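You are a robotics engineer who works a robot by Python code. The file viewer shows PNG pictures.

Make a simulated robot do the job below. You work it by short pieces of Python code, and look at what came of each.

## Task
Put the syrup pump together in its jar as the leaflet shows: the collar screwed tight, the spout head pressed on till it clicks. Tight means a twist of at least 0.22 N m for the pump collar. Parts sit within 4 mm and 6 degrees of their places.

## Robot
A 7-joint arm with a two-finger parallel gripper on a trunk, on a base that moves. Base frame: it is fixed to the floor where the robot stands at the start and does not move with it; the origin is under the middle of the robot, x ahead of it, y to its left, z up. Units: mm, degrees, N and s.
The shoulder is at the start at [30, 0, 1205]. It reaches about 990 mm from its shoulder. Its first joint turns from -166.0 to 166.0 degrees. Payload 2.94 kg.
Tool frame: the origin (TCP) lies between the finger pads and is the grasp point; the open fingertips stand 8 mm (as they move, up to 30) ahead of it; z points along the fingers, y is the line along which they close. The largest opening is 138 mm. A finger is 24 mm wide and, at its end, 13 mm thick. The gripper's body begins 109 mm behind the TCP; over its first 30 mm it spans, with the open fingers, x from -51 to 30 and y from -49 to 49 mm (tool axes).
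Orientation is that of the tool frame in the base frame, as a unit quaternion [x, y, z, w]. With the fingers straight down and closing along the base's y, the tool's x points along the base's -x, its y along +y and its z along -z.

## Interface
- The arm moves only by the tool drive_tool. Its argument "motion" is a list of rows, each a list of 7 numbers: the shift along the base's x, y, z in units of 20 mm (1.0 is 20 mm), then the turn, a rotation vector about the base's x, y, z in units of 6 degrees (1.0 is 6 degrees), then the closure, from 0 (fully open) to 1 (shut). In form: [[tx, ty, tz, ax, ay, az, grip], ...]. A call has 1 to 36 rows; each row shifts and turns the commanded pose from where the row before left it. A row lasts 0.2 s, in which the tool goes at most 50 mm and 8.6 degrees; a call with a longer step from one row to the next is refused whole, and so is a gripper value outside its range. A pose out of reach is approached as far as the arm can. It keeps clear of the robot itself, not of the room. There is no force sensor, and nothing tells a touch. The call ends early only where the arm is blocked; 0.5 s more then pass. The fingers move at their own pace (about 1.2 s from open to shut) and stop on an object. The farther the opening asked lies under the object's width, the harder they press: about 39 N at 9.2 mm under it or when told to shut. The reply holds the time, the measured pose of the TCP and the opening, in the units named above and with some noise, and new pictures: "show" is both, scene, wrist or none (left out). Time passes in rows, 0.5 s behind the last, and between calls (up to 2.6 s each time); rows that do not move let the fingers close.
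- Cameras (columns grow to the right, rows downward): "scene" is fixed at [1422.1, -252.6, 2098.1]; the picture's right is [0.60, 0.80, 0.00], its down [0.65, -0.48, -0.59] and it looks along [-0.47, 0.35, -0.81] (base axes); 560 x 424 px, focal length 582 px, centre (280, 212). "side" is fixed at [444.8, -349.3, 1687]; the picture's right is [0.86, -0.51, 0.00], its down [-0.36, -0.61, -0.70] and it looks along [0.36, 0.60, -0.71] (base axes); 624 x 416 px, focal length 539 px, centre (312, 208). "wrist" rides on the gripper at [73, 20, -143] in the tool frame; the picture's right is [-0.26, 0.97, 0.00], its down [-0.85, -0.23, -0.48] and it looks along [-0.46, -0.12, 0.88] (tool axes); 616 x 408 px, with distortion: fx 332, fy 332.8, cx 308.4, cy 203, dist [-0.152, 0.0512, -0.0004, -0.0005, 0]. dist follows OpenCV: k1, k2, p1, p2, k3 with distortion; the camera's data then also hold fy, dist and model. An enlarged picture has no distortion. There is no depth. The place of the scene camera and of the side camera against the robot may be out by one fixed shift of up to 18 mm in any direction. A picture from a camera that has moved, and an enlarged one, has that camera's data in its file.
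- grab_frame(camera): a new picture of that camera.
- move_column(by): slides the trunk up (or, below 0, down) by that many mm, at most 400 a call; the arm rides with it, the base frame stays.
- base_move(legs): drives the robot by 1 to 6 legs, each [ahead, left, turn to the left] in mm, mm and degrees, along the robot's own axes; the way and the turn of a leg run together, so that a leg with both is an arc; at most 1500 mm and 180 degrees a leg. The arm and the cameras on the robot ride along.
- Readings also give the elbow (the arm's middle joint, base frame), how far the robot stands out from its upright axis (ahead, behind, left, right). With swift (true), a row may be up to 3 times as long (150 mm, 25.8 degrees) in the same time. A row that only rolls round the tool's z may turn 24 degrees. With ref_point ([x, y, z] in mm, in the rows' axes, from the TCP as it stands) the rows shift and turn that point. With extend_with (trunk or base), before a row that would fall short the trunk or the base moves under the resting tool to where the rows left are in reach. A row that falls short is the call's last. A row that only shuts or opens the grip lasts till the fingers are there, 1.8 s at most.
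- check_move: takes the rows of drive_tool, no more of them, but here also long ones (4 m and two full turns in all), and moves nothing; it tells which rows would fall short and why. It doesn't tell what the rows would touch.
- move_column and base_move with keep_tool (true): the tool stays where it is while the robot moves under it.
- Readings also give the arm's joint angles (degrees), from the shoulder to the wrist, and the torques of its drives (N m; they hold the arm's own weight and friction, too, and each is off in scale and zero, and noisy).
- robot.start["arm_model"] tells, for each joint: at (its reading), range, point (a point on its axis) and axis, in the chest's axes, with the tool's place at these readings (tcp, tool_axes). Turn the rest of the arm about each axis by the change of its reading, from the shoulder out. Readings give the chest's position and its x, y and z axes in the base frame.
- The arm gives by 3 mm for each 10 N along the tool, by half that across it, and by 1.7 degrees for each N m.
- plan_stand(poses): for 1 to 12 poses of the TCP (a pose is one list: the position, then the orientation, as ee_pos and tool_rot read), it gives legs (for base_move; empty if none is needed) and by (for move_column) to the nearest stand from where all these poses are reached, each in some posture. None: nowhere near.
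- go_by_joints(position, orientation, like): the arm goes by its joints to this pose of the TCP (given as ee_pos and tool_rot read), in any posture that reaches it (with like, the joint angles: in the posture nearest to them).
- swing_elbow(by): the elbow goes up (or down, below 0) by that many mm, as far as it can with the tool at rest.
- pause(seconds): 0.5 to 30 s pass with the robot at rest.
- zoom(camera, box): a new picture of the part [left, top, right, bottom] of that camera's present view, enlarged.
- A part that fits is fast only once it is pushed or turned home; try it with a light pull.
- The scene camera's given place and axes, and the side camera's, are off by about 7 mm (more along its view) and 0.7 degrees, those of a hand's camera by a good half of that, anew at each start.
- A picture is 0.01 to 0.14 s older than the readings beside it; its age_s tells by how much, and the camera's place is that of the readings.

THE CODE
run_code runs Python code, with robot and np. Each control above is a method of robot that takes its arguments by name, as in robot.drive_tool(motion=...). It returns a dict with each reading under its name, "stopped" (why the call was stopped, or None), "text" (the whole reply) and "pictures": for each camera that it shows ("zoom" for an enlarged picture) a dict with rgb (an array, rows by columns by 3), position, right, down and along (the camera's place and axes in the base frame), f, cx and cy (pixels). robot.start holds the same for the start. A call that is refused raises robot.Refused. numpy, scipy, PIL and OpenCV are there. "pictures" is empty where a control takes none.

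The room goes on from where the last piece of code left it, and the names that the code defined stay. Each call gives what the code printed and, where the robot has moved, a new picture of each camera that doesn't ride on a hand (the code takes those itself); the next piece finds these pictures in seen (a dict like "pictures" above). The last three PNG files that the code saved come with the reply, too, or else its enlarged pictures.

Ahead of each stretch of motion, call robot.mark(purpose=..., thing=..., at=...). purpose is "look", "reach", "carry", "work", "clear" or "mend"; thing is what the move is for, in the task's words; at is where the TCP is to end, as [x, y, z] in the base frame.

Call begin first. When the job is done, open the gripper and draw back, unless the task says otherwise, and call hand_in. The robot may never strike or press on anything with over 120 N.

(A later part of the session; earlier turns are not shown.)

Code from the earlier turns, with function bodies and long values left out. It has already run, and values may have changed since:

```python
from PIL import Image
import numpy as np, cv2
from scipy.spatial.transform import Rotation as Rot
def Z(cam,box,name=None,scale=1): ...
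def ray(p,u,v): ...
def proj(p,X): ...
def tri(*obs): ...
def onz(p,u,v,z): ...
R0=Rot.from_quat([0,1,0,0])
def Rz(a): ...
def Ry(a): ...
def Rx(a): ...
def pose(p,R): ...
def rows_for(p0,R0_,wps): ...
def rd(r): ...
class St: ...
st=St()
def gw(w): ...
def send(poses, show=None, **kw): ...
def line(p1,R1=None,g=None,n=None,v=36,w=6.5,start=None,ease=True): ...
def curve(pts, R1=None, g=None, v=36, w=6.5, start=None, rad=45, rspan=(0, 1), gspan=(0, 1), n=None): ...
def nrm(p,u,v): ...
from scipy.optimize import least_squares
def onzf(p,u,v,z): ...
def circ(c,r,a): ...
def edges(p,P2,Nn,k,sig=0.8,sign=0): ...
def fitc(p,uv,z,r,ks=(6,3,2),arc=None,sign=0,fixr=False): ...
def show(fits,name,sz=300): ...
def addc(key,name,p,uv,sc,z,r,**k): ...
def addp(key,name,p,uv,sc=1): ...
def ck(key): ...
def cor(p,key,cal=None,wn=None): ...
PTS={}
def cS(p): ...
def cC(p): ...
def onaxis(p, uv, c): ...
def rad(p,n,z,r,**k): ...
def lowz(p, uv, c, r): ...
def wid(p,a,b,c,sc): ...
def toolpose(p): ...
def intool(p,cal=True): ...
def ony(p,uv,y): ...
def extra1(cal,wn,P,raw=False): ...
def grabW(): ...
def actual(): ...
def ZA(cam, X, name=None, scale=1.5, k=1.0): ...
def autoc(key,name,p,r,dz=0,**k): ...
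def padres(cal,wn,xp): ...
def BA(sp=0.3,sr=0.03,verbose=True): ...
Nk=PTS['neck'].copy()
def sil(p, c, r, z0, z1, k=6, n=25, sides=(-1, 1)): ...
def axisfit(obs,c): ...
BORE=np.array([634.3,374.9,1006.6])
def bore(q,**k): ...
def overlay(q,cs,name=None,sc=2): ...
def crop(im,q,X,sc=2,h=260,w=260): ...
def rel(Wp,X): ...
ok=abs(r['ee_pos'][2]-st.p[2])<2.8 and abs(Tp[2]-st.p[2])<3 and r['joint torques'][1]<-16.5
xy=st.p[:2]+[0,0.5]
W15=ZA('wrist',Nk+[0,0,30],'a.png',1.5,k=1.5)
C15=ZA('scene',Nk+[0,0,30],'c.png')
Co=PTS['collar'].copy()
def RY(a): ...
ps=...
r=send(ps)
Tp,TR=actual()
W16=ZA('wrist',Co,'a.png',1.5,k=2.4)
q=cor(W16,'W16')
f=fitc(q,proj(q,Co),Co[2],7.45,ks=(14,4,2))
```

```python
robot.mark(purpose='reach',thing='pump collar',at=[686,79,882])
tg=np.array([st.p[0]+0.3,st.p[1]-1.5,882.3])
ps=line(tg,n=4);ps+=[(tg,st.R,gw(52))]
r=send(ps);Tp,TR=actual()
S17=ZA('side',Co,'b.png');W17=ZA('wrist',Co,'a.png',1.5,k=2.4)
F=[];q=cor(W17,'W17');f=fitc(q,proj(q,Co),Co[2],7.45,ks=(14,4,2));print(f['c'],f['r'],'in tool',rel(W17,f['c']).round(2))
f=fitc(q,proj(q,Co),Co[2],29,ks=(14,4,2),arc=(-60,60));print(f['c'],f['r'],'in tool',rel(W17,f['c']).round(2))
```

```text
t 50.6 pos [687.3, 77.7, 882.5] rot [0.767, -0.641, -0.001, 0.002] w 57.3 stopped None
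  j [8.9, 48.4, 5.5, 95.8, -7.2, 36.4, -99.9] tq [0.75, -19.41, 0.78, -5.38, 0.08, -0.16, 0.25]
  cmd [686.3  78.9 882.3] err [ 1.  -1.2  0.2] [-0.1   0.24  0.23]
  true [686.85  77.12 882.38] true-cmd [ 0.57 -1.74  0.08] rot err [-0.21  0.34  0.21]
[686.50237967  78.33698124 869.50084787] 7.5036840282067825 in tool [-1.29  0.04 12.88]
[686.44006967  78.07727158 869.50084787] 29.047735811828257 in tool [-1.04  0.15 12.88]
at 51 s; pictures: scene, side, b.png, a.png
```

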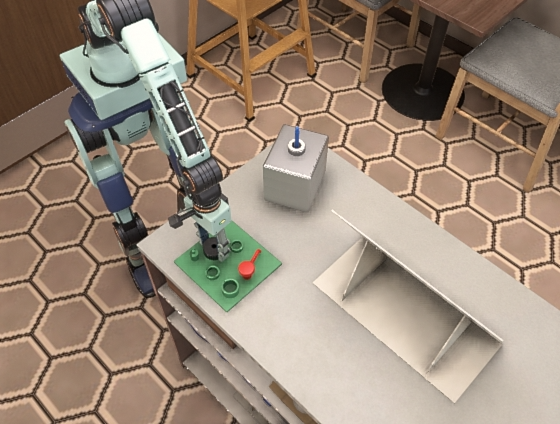

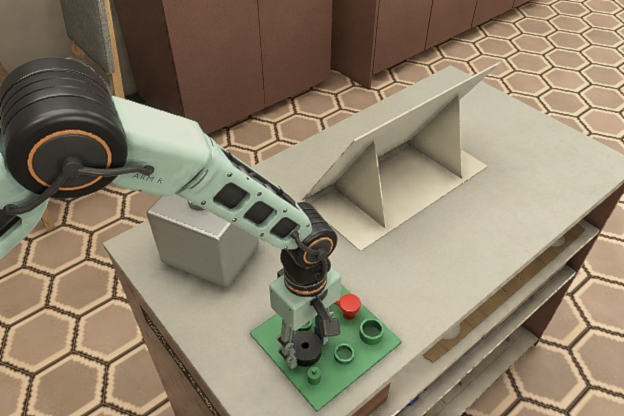

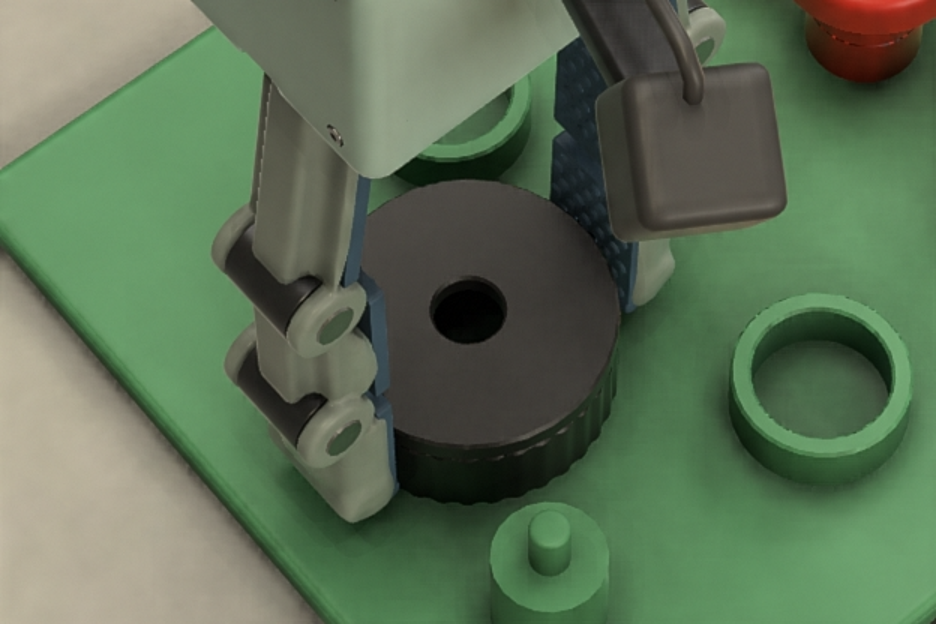

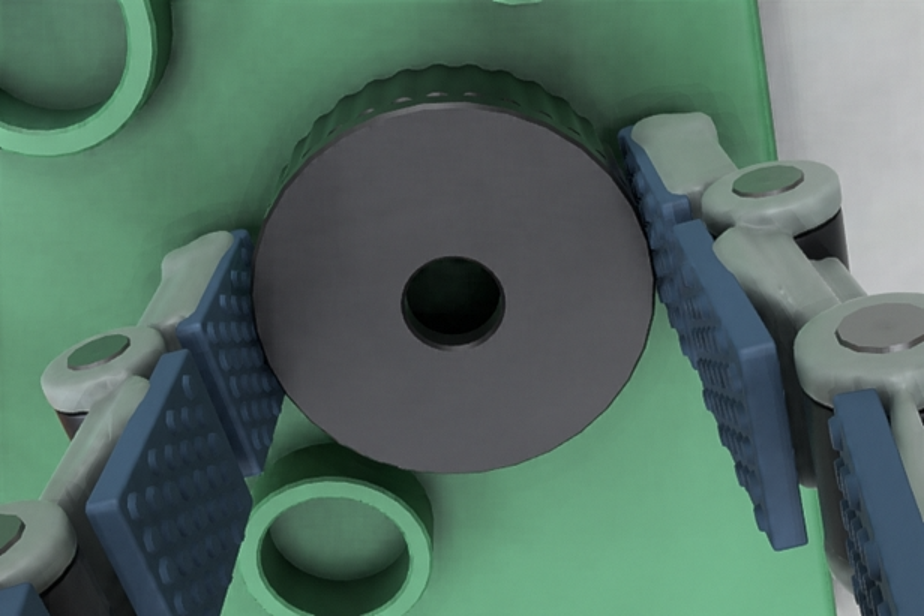

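```python
CT=np.array([-1.1,0.1,12.6])  # collar top centre in the tool frame
AX=np.array([634.2,375.0])
psi=188
tgt=AX-RY(psi).apply(CT)[:2]
robot.mark(purpose='carry',thing='pump collar',at=[634,375,1030])
ps=curve([[st.p[0],st.p[1],980],[665,220,1125],[tgt[0],tgt[1],1125],[tgt[0],tgt[1],1113]],RY(psi),rad=50,v=32,rspan=(.08,.92))
rows=rows_for(st.p,st.R,[(p,R) for p,R,g in ps]);print(robot.check_move(motion=rows)['text'])
r=send(ps);Tp,TR=actual()
S18=ZA('side',Nk+[0,0,45],'b.png');W18=ZA('wrist',Nk+[0,0,70],'a.png',1.5,k=2.4);C18=ZA('scene',Nk+[0,0,50],'c.png')
```

```text
every row is in reach
t 55.5 pos [634.6, 374.6, 1114.1] rot [0.998, 0.069, -0.001, 0.0] w 57.3 stopped None
  j [-4.7, 32.0, 34.1, 87.2, -19.0, 66.8, -145.9] tq [1.75, -17.35, 2.53, -6.62, 0.13, -0.37, 0.2]
  cmd [ 635.3  375.3 1113. ] err [-0.7 -0.7  1.1] [-0.01  0.11 -0.09]
  true [ 634.62  375.52 1112.94] true-cmd [-0.66  0.27 -0.06] rot err [-0.16 -0.03 -0.02]
at 56 s; pictures: scene, side, b.png, a.png, c.png
```

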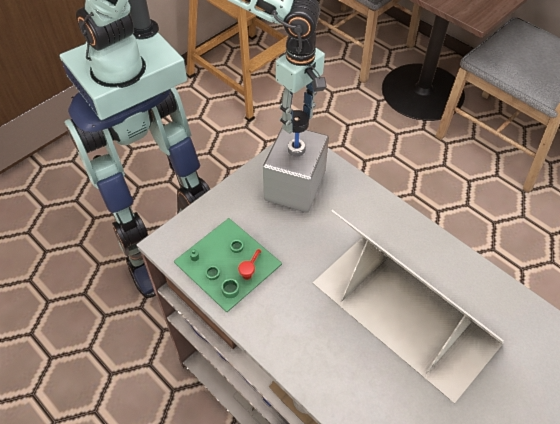

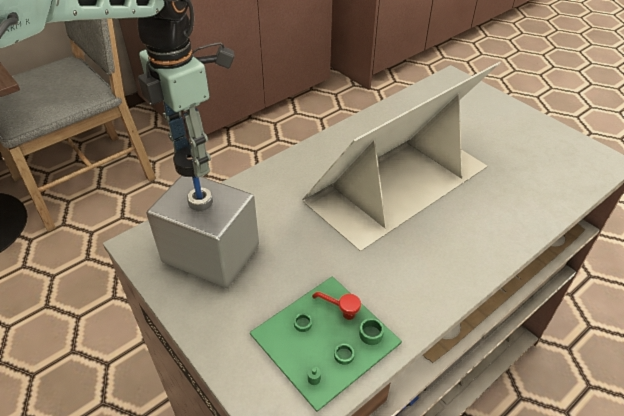

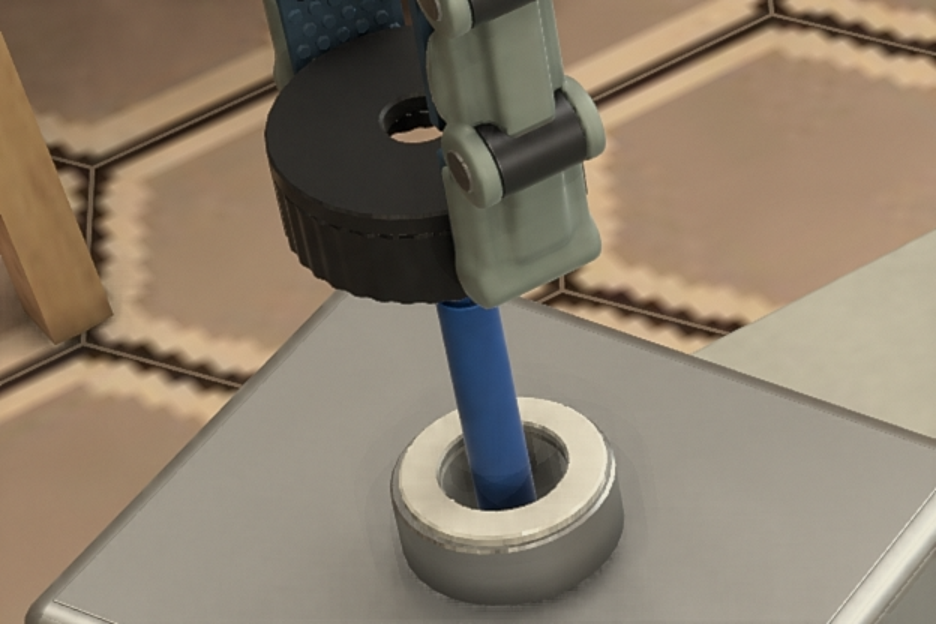

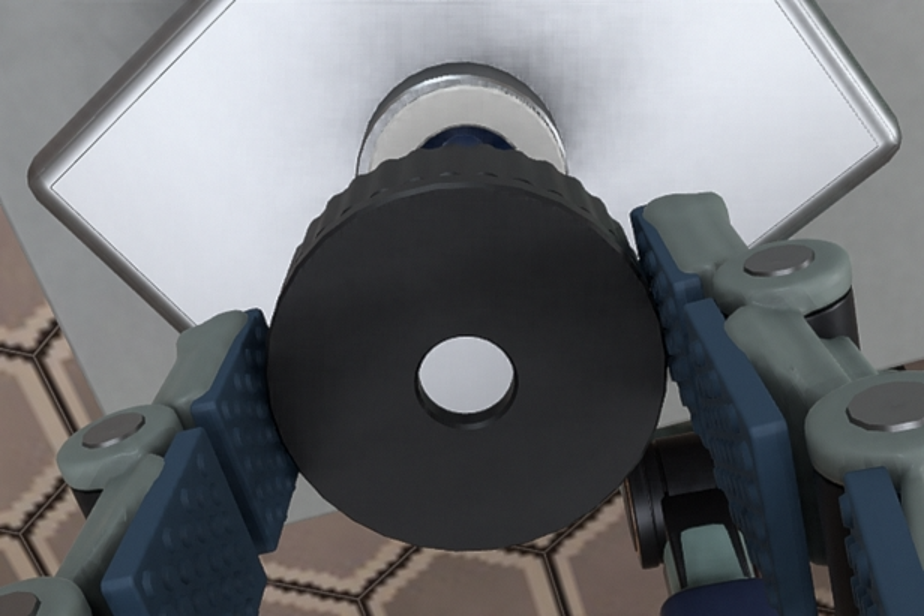

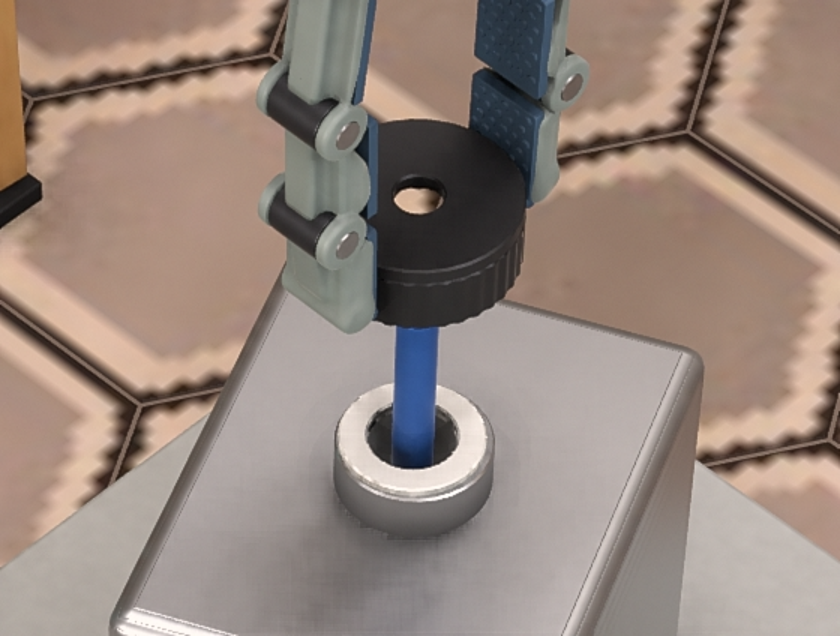

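```python
F=[];c0=Tp+TR.apply(CT);print('expected',c0)
f1=fitc(cS(S18),proj(cS(S18),c0),c0[2],29,ks=(8,3,2),arc=(20,170));f2=fitc(cC(C18),proj(cC(C18),c0),c0[2],29,ks=(6,3,2),arc=(-190,15))
f3=fitc(cC(C18),proj(cC(C18),c0),c0[2],7.45,ks=(4,2),arc=(80,280),fixr=True);f4=fitc(cS(S18),proj(cS(S18),c0),c0[2],7.45,ks=(5,2),arc=(70,200),fixr=True)
q=cor(W18,'W18');f5=fitc(q,proj(q,c0),c0[2],7.45,ks=(4,2),arc=(90,270),fixr=True);f6=fitc(q,proj(q,BORE),Nk[2]-15.5,22.5,ks=(8,3,2),arc=(125,235),fixr=True)
f6=fitc(q,proj(q,[*AX,Nk[2]-15.5]),Nk[2]-15.5,22.5,ks=(8,3,2),arc=(125,235),fixr=True)
F=[f1,f2,f3,f4,f5,f6]
for f in F:print(f['c'].round(2),round(f['r'],2))
show(F,'a.png')
print('hole',tri((cS(S18),*f4['uv']),(cC(C18),*f3['uv'])),tri((cS(S18),*f1['uv']),(cC(C18),*f2['uv'])))
print('stem',axisfit([sil(cS(S18),AX,6,1025,1048,k=6),sil(cC(C18),AX,6,1020,1042,k=5)],AX))
```

```text
expected [ 633.5472299   375.23332787 1100.34195628]
[ 633.08  376.28 1100.34] 29.13
[ 631.79  375.95 1100.34] 28.35
[ 631.82  375.72 1100.34] 7.45
[ 633.07  375.24 1100.34] 7.45
[ 633.22  375.28 1100.34] 7.45
[633.68 375.47 989.07] 22.5
hole (array([ 632.8,  374.8, 1101.1]), [0.4, 0.4]) (array([ 632.7,  375.1, 1101.4]), [0.1, 0.1])
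[(np.float64(0.37), np.float64(5.85), (np.float64(0.04), np.float64(0.04))), (np.float64(0.1), np.float64(5.9), (np.float64(0.15), np.float64(0.26)))] -> offset [-0.34  0.14] res [0. 0.]
stem [633.85715052 375.14237497]
at 56 s; pictures: a.png
```

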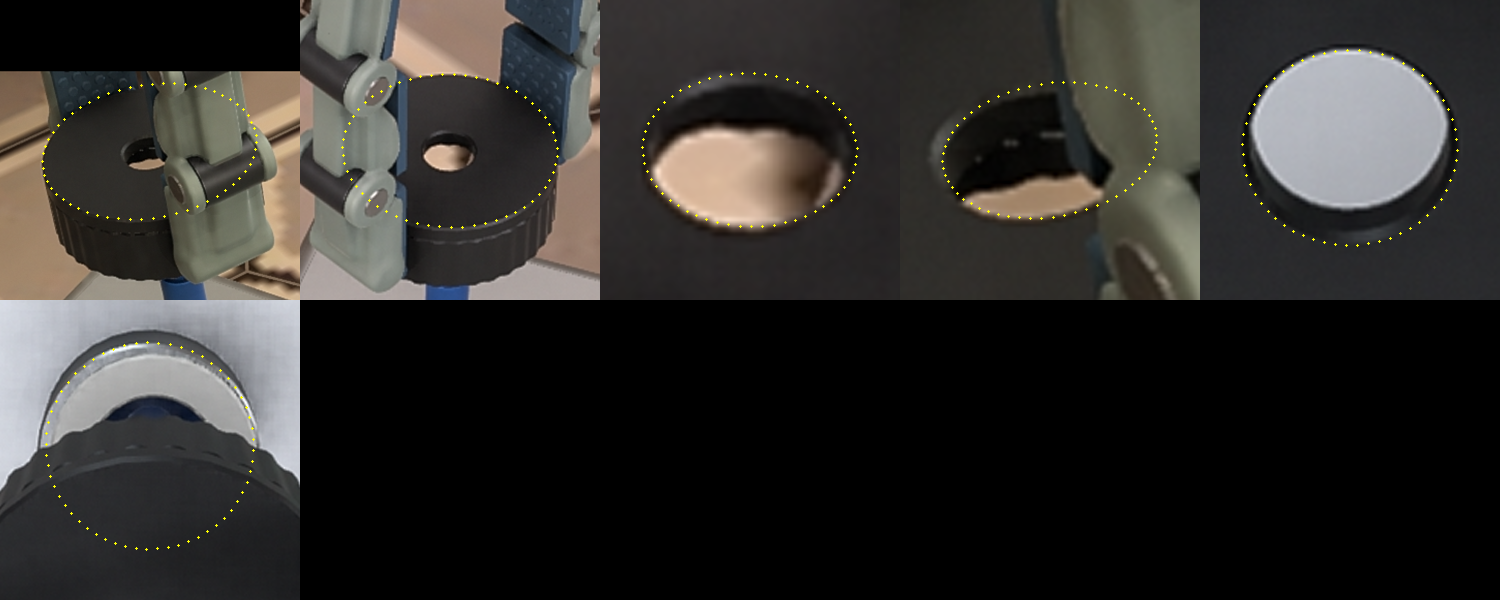

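```python
robot.mark(purpose='carry',thing='pump collar',at=[636,375,1044])
xy=st.p[:2]+[1.3,0.2]
r=send([(np.r_[xy,z],st.R,st.g) for z in (1108,1099,1090,1084,1079,1074,1069,1063,1055,1048,1044)]);Tp,TR=actual()
S19=ZA('side',Nk+[0,0,25],'b.png');W19=ZA('wrist',Nk+[0,0,25],'a.png',1.5,k=2.4);C19=ZA('scene',Nk+[0,0,30],'c.png')
```

```text
t 58.2 pos [638.1, 375.8, 1045.0] rot [0.998, 0.069, -0.001, 0.001] w 57.3 stopped None
  j [-6.6, 36.7, 30.8, 91.2, -21.3, 58.1, -144.4] tq [1.12, -17.9, 2.68, -6.76, 0.06, -0.22, 0.19]
  cmd [ 636.6  375.5 1044. ] err [1.5 0.3 1. ] [-0.12  0.11 -0.09]
  true [ 637.88  374.23 1042.76] true-cmd [ 1.3  -1.22 -1.24] rot err [-0.2  -0.08 -0.11]
at 58 s; pictures: scene, side, b.png, a.png, c.png
```

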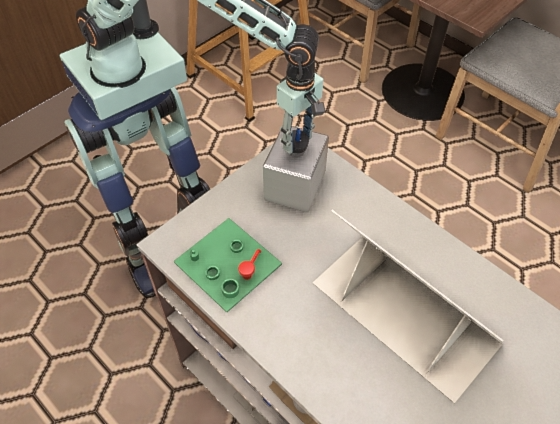

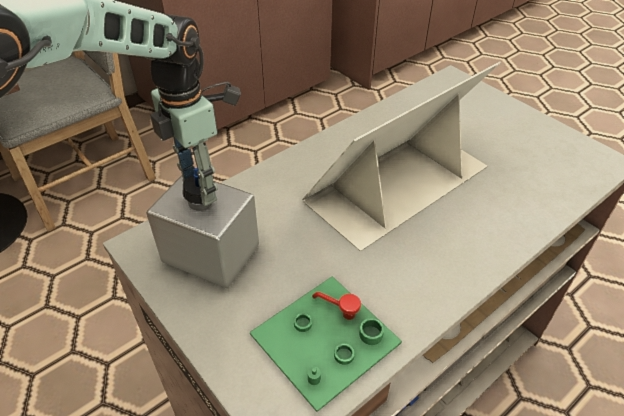

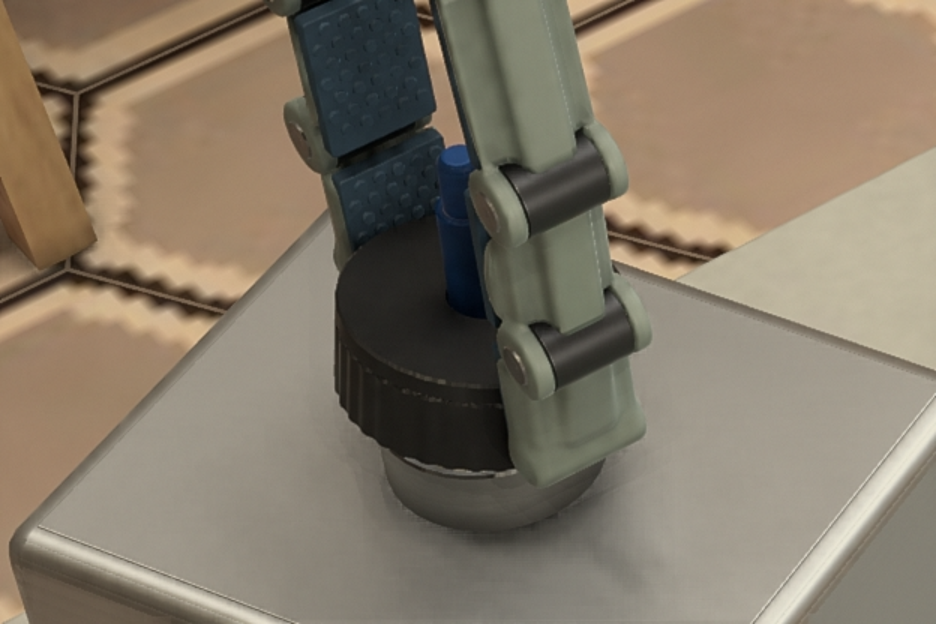

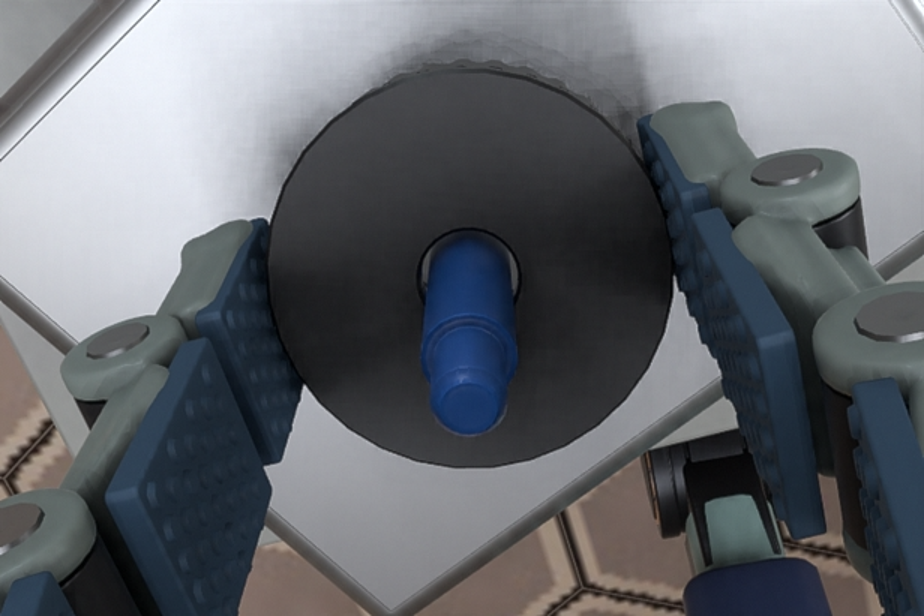

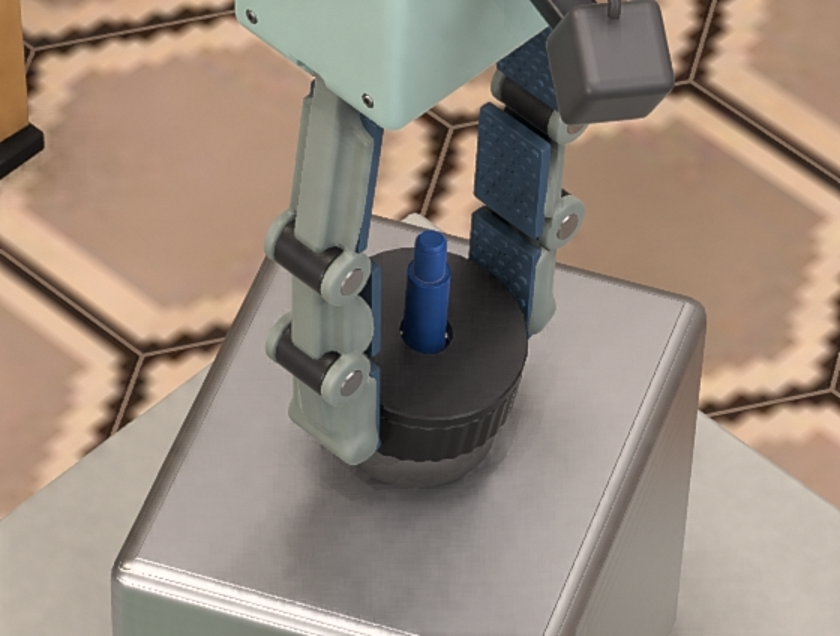

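```python
def collar_meas(Sp_,Cp_,c0,aS=(20,170),aC=(-190,15),name=None):
    c0=np.array(c0,float)
    f1=fitc(cS(Sp_),proj(cS(Sp_),c0),c0[2],28.8,ks=(7,3,2),arc=aS,fixr=True);f2=fitc(cC(Cp_),proj(cC(Cp_),c0),c0[2],28.8,ks=(5,3,2),arc=aC,fixr=True)
    X=tri((cS(Sp_),*f1['uv']),(cC(Cp_),*f2['uv']));print('collar top',X,round(f1['res'],2),round(f2['res'],2))
    if name:show([f1,f2],name,450)
    return X[0]
collar_meas(S18,C18,[632.7,375,1101.3])
collar_meas(S19,C19,[636.3,375,1032],name='a.png')
print('tip',tri((cS(S19),455/1.5,156/1.5),(cC(C19),431.5/1.5,241/1.5)))
```

```text
collar top (array([ 632.1,  375.5, 1100.2]), [0.1, 0.1]) 0.07 0.12
collar top (array([ 636.3,  376.3, 1033.1]), [0.2, 0.2]) 0.18 0.28
tip (array([ 638.1,  375.6, 1069.1]), [0.4, 0.4])
at 58 s; pictures: a.png
```

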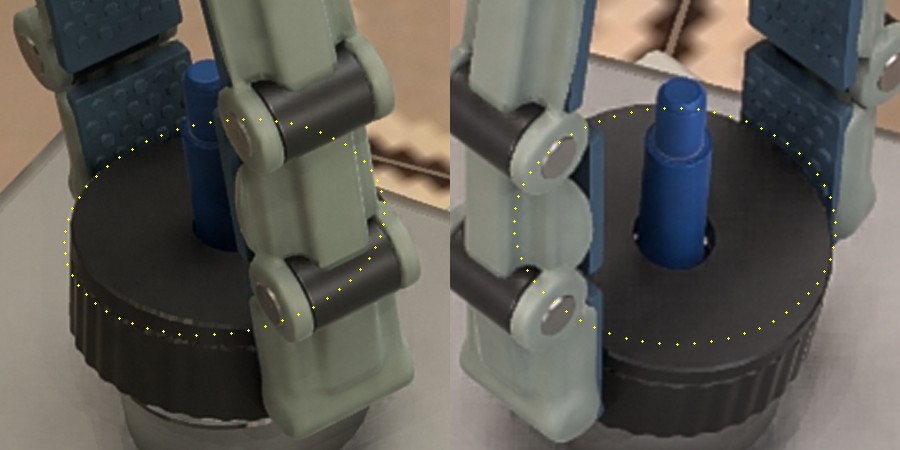

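```python
def collar_meas(Sp_,Cp_,c0,aS=(20,170),aC=(-190,15),name=None,k0=7):
    c0=np.array(c0,float)
    for it in range(2):
        f1=fitc(cS(Sp_),proj(cS(Sp_),c0),c0[2],28.9,ks=(k0 if it==0 else 3,3,2),arc=aS,fixr=True);f2=fitc(cC(Cp_),proj(cC(Cp_),c0),c0[2],28.7,ks=(k0*.7 if it==0 else 3,3,2),arc=aC,fixr=True)
        X=tri((cS(Sp_),*f1['uv']),(cC(Cp_),*f2['uv']));c0=X[0]
    print('collar top',X,round(f1['res'],2),round(f2['res'],2))
    if name:show([f1,f2],name,450)
    return X[0]
print(tri((cS(S19),477/1.5,296/1.5),(cC(C19),427.5/1.5,334/1.5)))
collar_meas(S19,C19,[637.3,375.3,1031.5],aS=(45,170),name='a.png',k0=5)
```

```text
(array([ 637.1,  376.4, 1031.3]), [0.7, 0.7])
collar top (array([ 637.3,  376.3, 1031.6]), [0.2, 0.2]) 0.18 0.37
at 58 s; pictures: a.png
```

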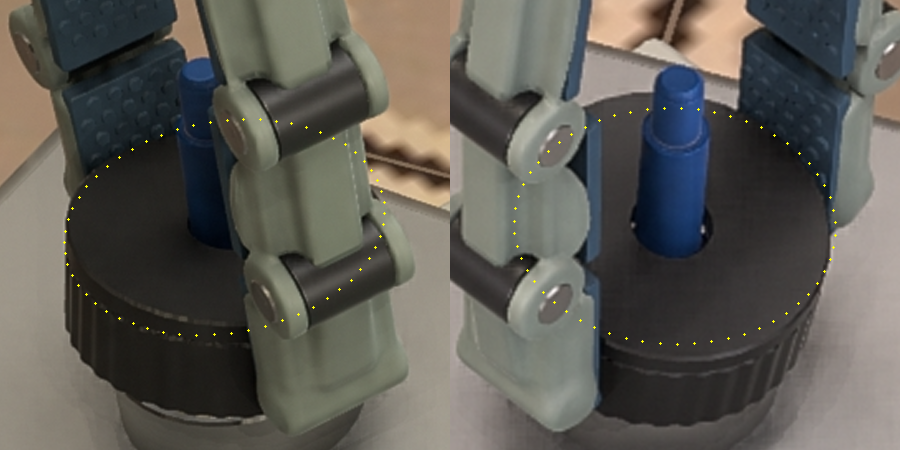

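```python
def circ3(x,r,a):
    R=Rot.from_rotvec([x[3],x[4],0],degrees=True);return x[:3]+R.apply(r*np.stack([np.cos(a),np.sin(a),0*a],1))
def fit3(views,x,r,ks=(8,4,2,2),free=None,name=None):
    # views: (picture, list of arcs in degrees of base heading)
    x=np.array(x,float)
    for k in ks:
        data=[]
        for p,arcs in views:
            a=np.radians(np.concatenate([np.arange(a0,a1,3.) for a0,a1 in arcs]))
            P2=proj(p,circ3(x,r,a));T=proj(p,circ3(x,r,a+1e-3))-P2;Nn=np.stack([T[:,1],-T[:,0]],1);Nn/=np.linalg.norm(Nn,axis=1)[:,None]
            E,ok=edges(p,P2,Nn,k);data.append((p,a[ok],E[ok],Nn[ok]))
        def fun(y):return np.concatenate([((proj(p,circ3(y,r,a))-E)*Nn).sum(1) for p,a,E,Nn in data])
        f=least_squares(fun,x,loss='cauchy',f_scale=0.7);x=f.x
    if name:
        ims=[]
        for p,_ in views:
            P2=proj(p,circ3(x,r,np.linspace(0,6.2832,60)));c=proj(p,x[:3]);sz=480;s=sz/2/(abs(P2-c).max()*1.45)
            M=np.array([[s,0,sz/2-s*(c[0]-.5)-.5],[0,s,sz/2-s*(c[1]-.5)-.5]]);im=cv2.warpAffine(p['rgb'],M,(sz,sz),flags=cv2.INTER_CUBIC)
            im=(255*(im/255.)**0.7).astype(np.uint8)
            for q_ in (P2-c)*s+sz/2-.5:cv2.circle(im,(int(round(q_[0])),int(round(q_[1]))),1,(255,255,0),-1)
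            ims.append(im)
        Image.fromarray(np.hstack(ims)).save(name)
    print('circle',x.round(2),'res px',round(float(np.median(abs(f.fun))),2));return x
x=fit3([(cS(S19),[(125,250)]),(cC(C19),[(-50,70),(130,190)])],[637.3,375.8,1031.5,-1.5,10],28.8,name='a.png')
x=fit3([(cor(W19,'W19'),[(0,360)])],[637.3,374.5,1031,-1.5,10],28.9,name='b.png')
x=fit3([(cor(W18,'W18'),[(0,360)])],[633.2,375.3,1100.3,0,0],28.9)
```

```text
circle [ 6.37460e+02  3.75450e+02  1.03177e+03 -3.10000e-01  1.13400e+01] res px 0.25
circle [ 6.39590e+02  3.74070e+02  1.03106e+03 -5.70000e-01  1.15000e+01] res px 0.21
circle [ 6.32740e+02  3.75310e+02  1.09903e+03 -3.80000e-01  5.00000e-01] res px 0.28
at 58 s; pictures: a.png, b.png
```

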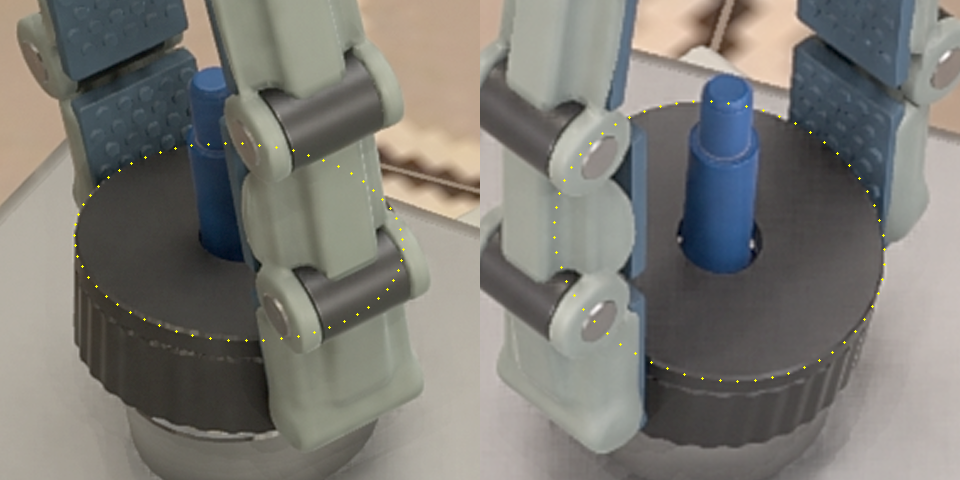

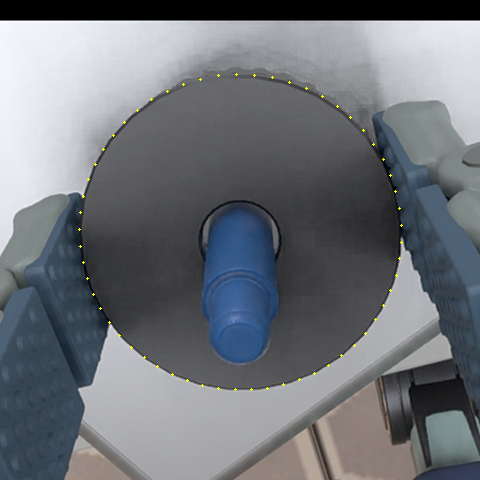

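```python
robot.mark(purpose='mend',thing='pump collar',at=[632,375,1044])
cnow=np.array([637.5,375.45,1031.8]);cgoal=np.array([634.2,375.5,1032.3]);rv=-np.array([-0.4,11.4,0])
ps=[]
for s in (0.15,0.42,0.72,0.92,1.0):
    D=Rot.from_rotvec(rv*s,degrees=True);ps.append((cnow+(cgoal-cnow)*s+D.apply(st.p-cnow),D*st.R,st.g))
r=send(ps);Tp,TR=actual()
S20=ZA('side',Nk+[0,0,25],'b.png');W20=ZA('wrist',Nk+[0,0,25],None,1.5,k=2.4);C20=ZA('scene',Nk+[0,0,30],'c.png')
x=fit3([(cS(S20),[(125,250)]),(cC(C20),[(-50,70),(130,190)])],[*cgoal,0,0],28.8,ks=(10,6,3,2,2),name='a.png')
```

```text
t 59.5 pos [631.4, 373.6, 1044.9] rot [0.993, 0.068, 0.097, 0.003] w 57.3 stopped None
  j [-9.4, 29.0, 27.9, 103.8, -27.9, 43.7, -135.6] tq [0.76, -16.3, 1.57, -6.8, -0.19, -0.53, 0.24]
  cmd [ 630.9  375.4 1044.1] err [ 0.5 -1.8  0.8] [ 0.05  0.27 -0.16]
  true [ 631.41  374.68 1043.94] true-cmd [ 0.53 -0.74 -0.13] rot err [-0.12  0.2  -0.21]
circle [ 6.32860e+02  3.75270e+02  1.03254e+03 -7.00000e-01  4.10000e-01] res px 0.35
at 60 s; pictures: scene, side, b.png, c.png, a.png
```

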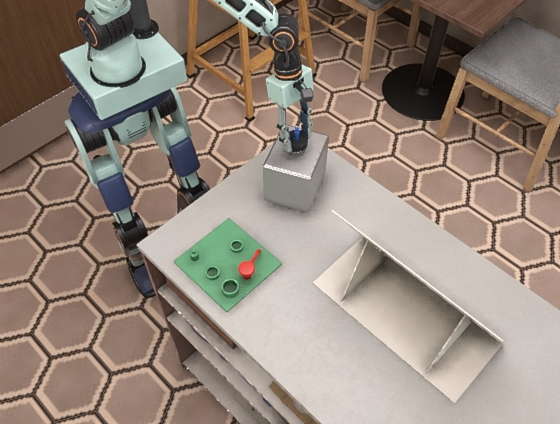

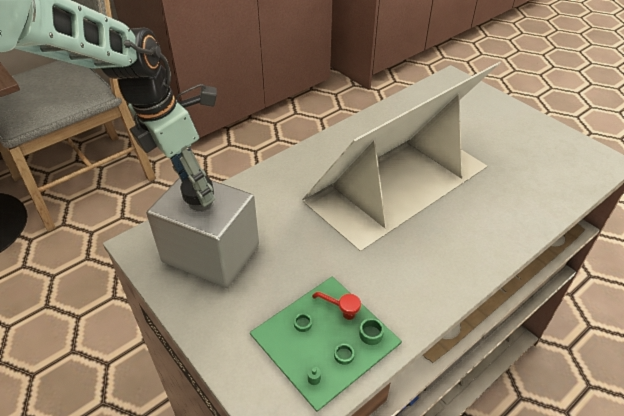

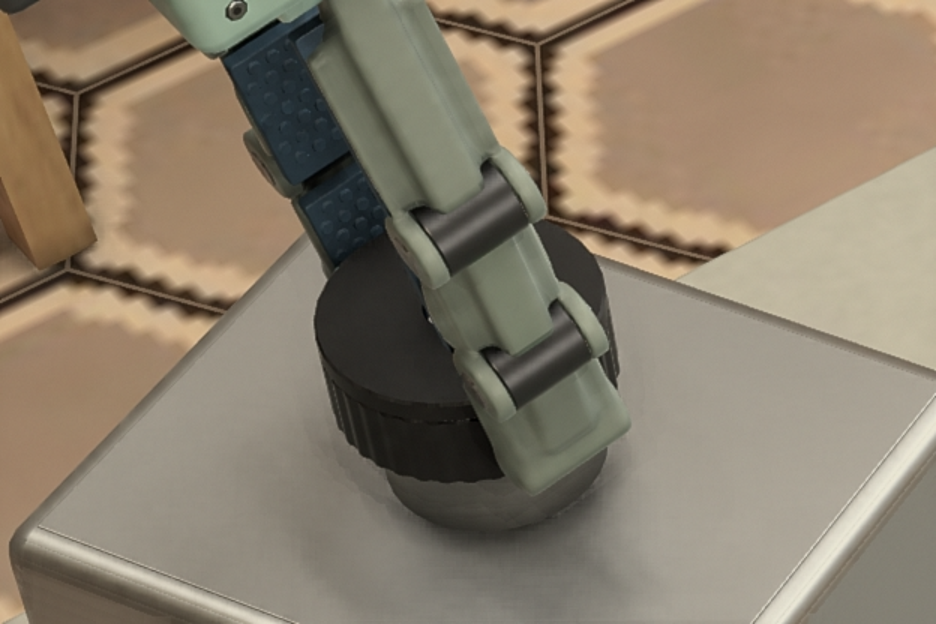

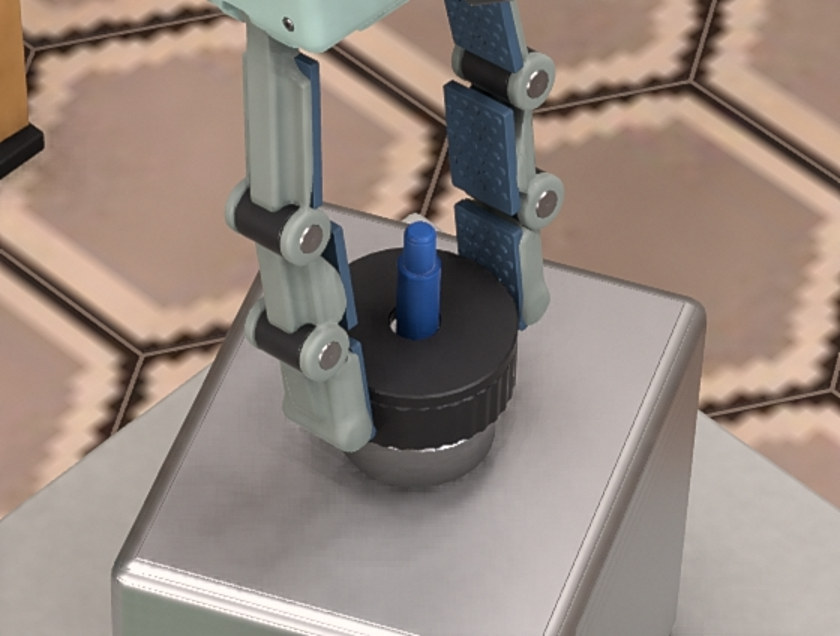

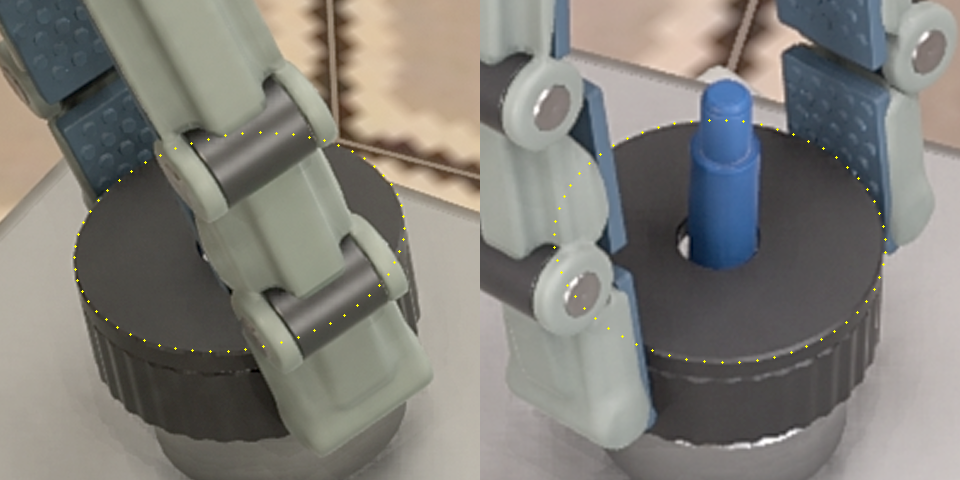

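```python
robot.mark(purpose='carry',thing='pump collar',at=[632,376,1033])
xy=st.p[:2]+[1.0,0.4];z0=st.p[2]
r=send([(np.r_[xy,z0-d],st.R,st.g) for d in (1,3,5.5,8,10,11.5)]);Tp,TR=actual()
S21=ZA('side',Nk+[0,0,25],'b.png');W21=ZA('wrist',Nk+[0,0,25],None,1.5,k=2.4);C21=ZA('scene',Nk+[0,0,30],'c.png')
x=fit3([(cS(S21),[(125,250),(0,40)]),(cC(C21),[(-50,70),(130,190)])],[634.1,375.6,1021.5,0,0],28.8,ks=(10,6,3,2,2),name='a.png')
```

```text
t 61.4 pos [633.2, 374.6, 1031.9] rot [0.993, 0.068, 0.096, 0.002] w 57.3 stopped None
  j [-9.8, 30.3, 27.4, 103.9, -28.8, 42.4, -134.9] tq [3.58, -16.55, 0.81, -5.7, -0.45, 0.03, 0.15]
  cmd [ 631.9  375.8 1032.6] err [ 1.3 -1.2 -0.7] [ 0.15  0.39 -0.15]
  true [ 633.91  376.17 1032.59] true-cmd [2.02 0.35 0.01] rot err [ 0.07  0.34 -0.07]
circle [ 6.34320e+02  3.75840e+02  1.02037e+03 -9.90000e-01  8.50000e-01] res px 0.32
at 61 s; pictures: scene, side, b.png, c.png, a.png
```

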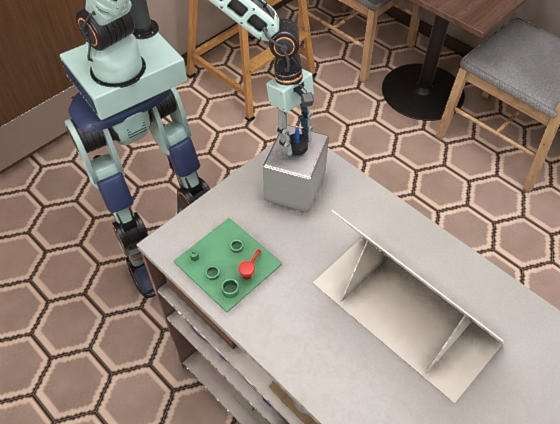

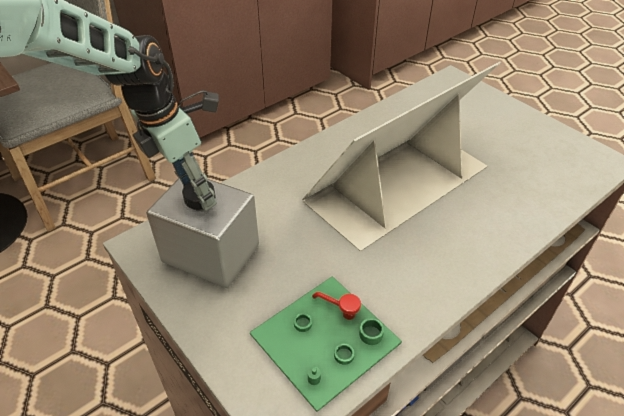

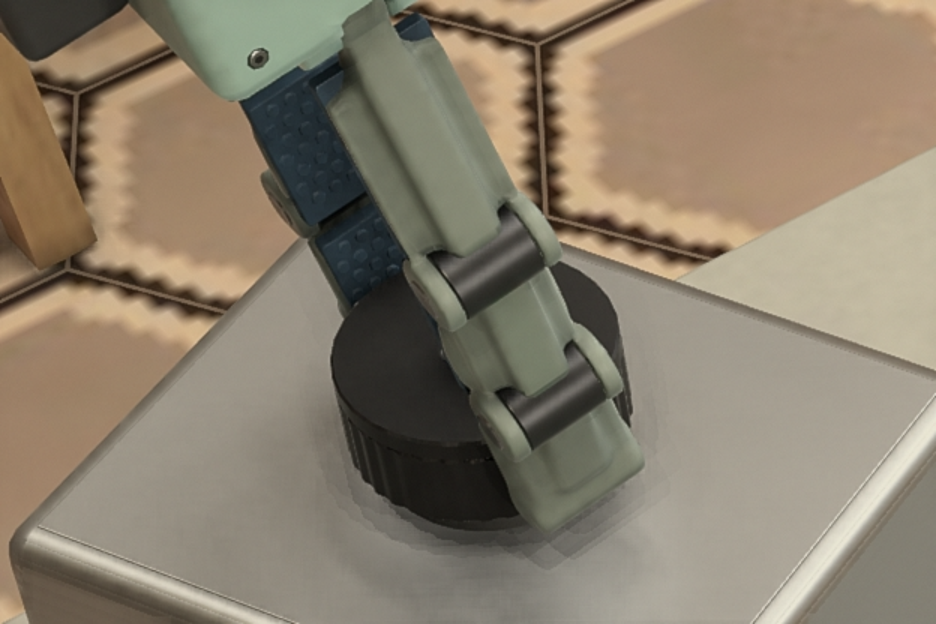

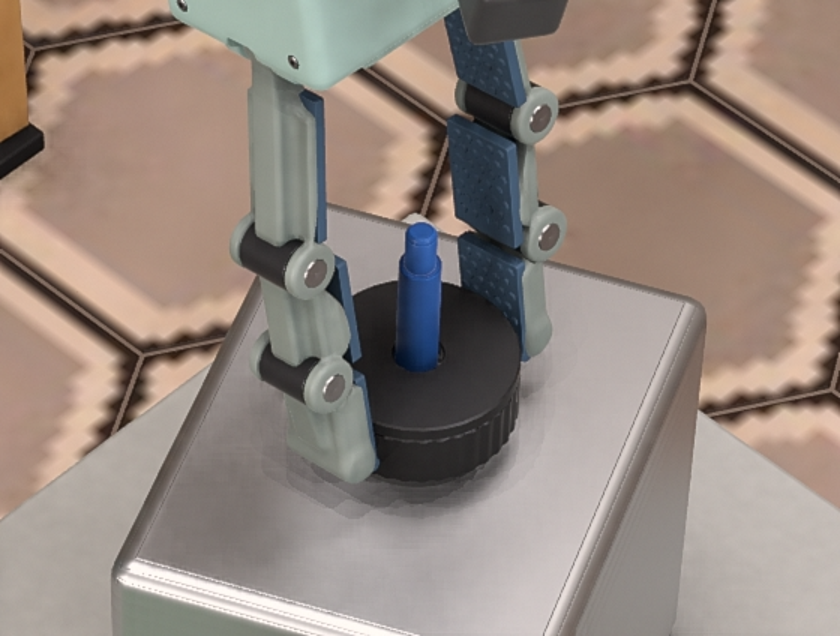

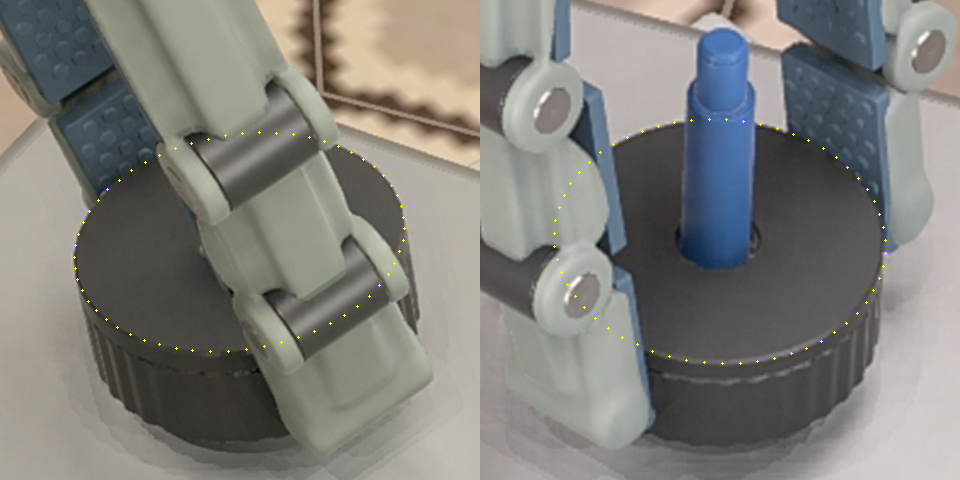

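```python
robot.mark(purpose='mend',thing='pump collar',at=[634,376,1030])
AX=np.array([634.0,375.6]);psi=205
ps=[(st.p,st.R,gw(70))];ps+=line([AX[0]-0.3,AX[1],1030.5],RY(psi),start=ps[-1],w=6)
r=send(ps);Tp,TR=actual()
S22=ZA('side',Nk+[0,0,25],'b.png');W22=ZA('wrist',Nk+[0,0,15],'c.png',1.5,k=2.4);C22=ZA('scene',Nk+[0,0,30],None)
x=fit3([(cS(S22),[(125,250),(0,40)]),(cC(C22),[(-50,70),(130,190)])],[634.1,375.6,1017,0,0],28.8,ks=(12,8,4,2,2),name='a.png')
```

```text
t 63.8 pos [634.4, 374.3, 1031.4] rot [0.976, 0.216, 0.0, -0.001] w 69.6 stopped None
  j [-3.7, 38.4, 34.8, 92.9, -24.9, 56.5, -158.6] tq [0.57, -17.42, 2.83, -6.42, -0.02, -0.12, 0.23]
  cmd [ 633.7  375.6 1030.5] err [ 0.7 -1.3  0.9] [ 0.11  0.02 -0.04]
  true [ 634.26  374.83 1030.02] true-cmd [ 0.56 -0.77 -0.48] rot err [ 0.26 -0.02 -0.13]
circle [6.34030e+02 3.75810e+02 1.02003e+03 4.20000e-01 5.50000e-01] res px 0.24
at 64 s; pictures: scene, side, b.png, c.png, a.png
```

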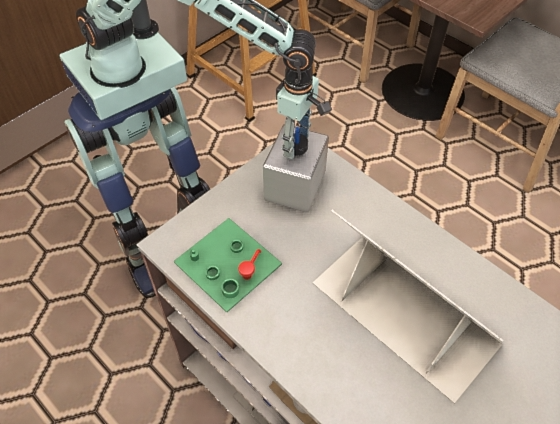

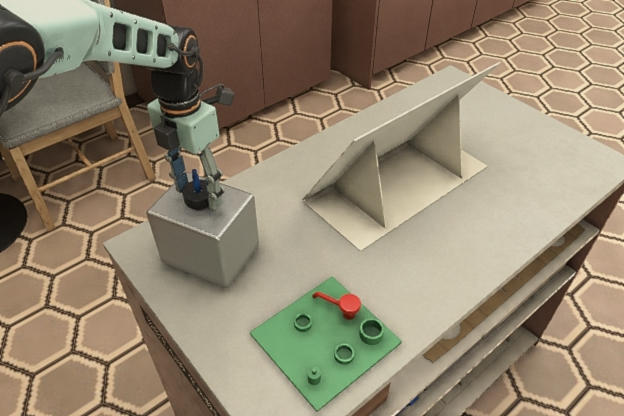

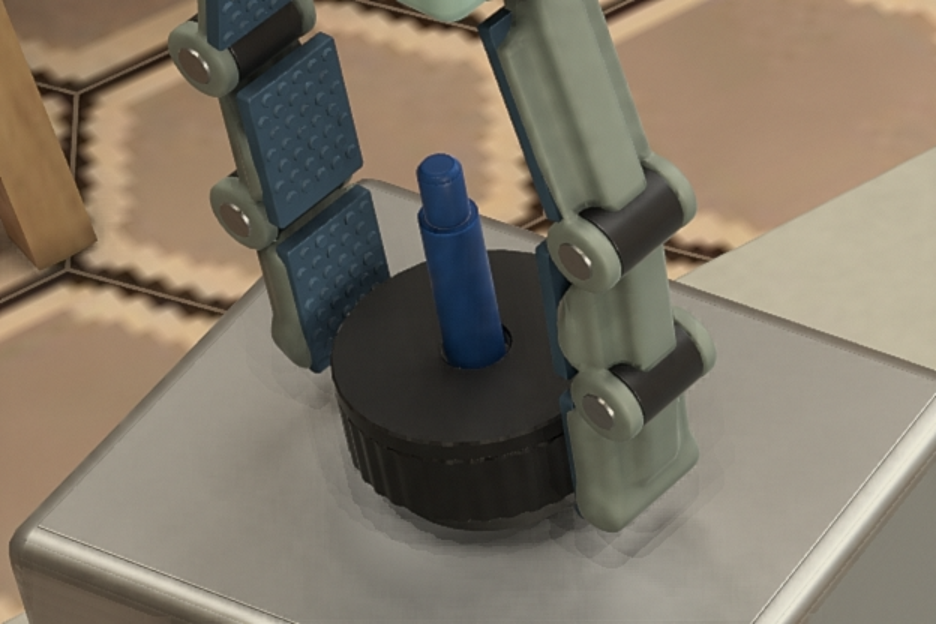

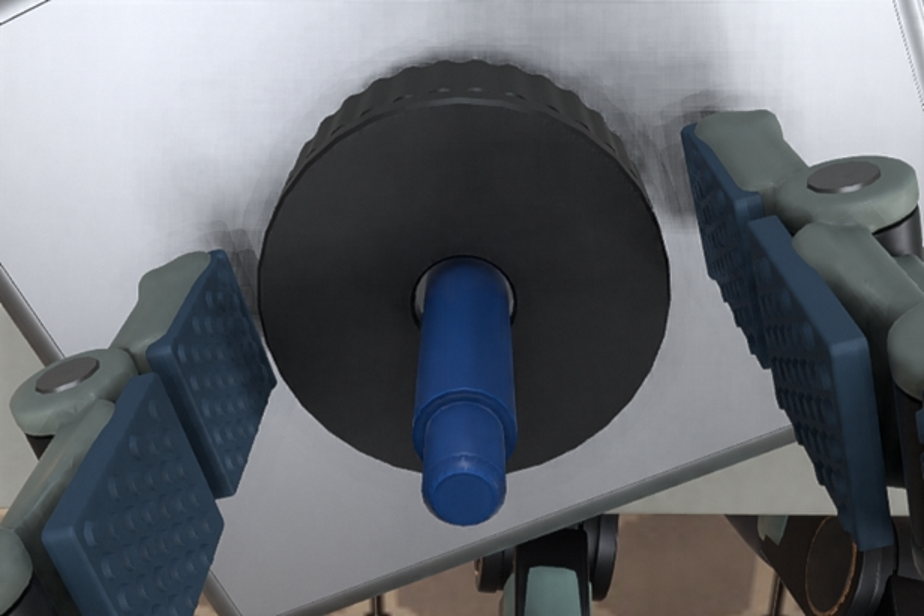

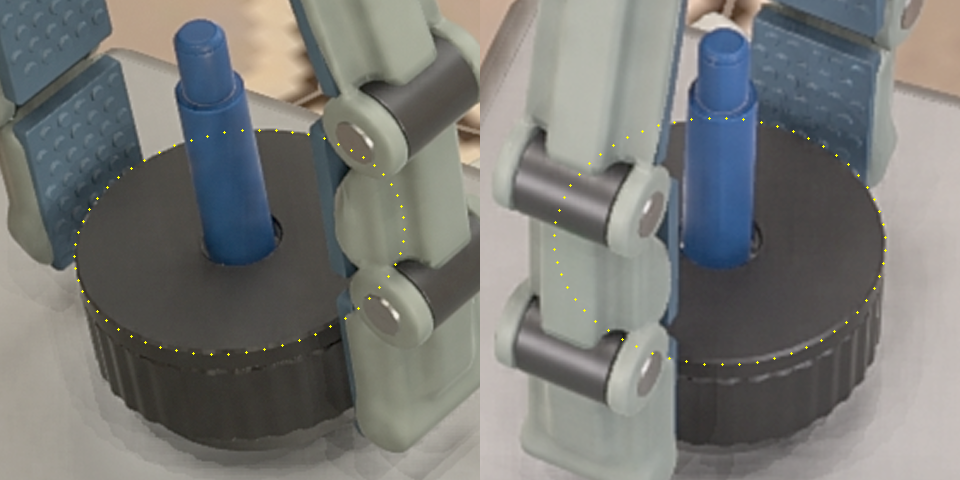

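```python
q=cor(W22,'W22');xw=fit3([(q,[(0,360)])],[634,375.3,1019.5,0,0],28.9,ks=(10,6,3,2));ct=rel(W22,xw[:3]);print('collar in tool',ct.round(2))
f=fitc(q,proj(q,xw[:3]),Tp[2]-10.3,28.9,ks=(6,3,2),fixr=True);ct=rel(W22,f['c']);off=TR.apply(ct)[:2];print(ct.round(2),'world offset',off.round(2))
```

```text
circle [6.35720e+02 3.75860e+02 1.02035e+03 5.00000e-02 3.40000e-01] res px 0.23
collar in tool [ 1.73 -0.28  9.68]
[ 1.3  -0.43 10.3 ] world offset [1.   0.99]
at 64 s; pictures: none, as the robot has not moved
```

```python
robot.mark(purpose='work',thing='pump collar',at=[634,376,1029])
tg=st.p+[0.7,0.9,0]
r=send([(tg,st.R,gw(66)),(tg,st.R,gw(53.5))])
def screw(deg,pitch,step=14,g=None,dxy=(0,0),first=True):
    global psi
    n=int(np.ceil(abs(deg)/step));p0=st.p.copy();g=st.g if g is None else g
    ps=[(p0+np.array([dxy[0],dxy[1],-pitch*deg/360])*i/n,RY(psi-deg*i/n),g) for i in range(1,n+1)]
    r=send(ps);psi-=deg;return r
try:r=screw(120,4,step=15)
except robot.Refused as e:
    print('refused',e);r=screw(120,4,step=8.5)
Tp,TR=actual()
S23=ZA('side',Nk+[0,0,25],'b.png');W23=ZA('wrist',Nk+[0,0,15],'c.png',1.5,k=2.4);C23=ZA('scene',Nk+[0,0,30],'a.png')
```

```text
t 64.5 pos [635.9, 375.5, 1032.2] rot [0.977, 0.214, -0.002, 0.002] w 57.8 stopped None
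  j [-4.2, 38.7, 34.6, 92.2, -25.1, 57.4, -158.3] tq [0.21, -17.44, 3.63, -6.01, 0.44, -0.64, 0.12]
  cmd [ 634.4  376.5 1030.5] err [ 1.5 -1.   1.7] [-0.27  0.17 -0.29]
t 66.5 pos [636.5, 375.1, 1030.0] rot [-0.674, 0.739, 0.001, 0.001] w 57.8 stopped None
  j [-23.4, 34.4, 6.7, 92.4, -4.4, 53.5, -53.5] tq [-0.13, -17.06, 0.74, -6.7, 0.25, -0.76, 0.19]
  cmd [ 634.4  376.5 1029.2] err [ 2.1 -1.4  0.8] [ 0.16 -0.01 -0.27]
  true [ 635.49  375.88 1029.75] true-cmd [ 1.09 -0.62  0.58] rot err [ 0.12  0.   -0.27]
at 67 s; pictures: scene, side, b.png, c.png, a.png
```

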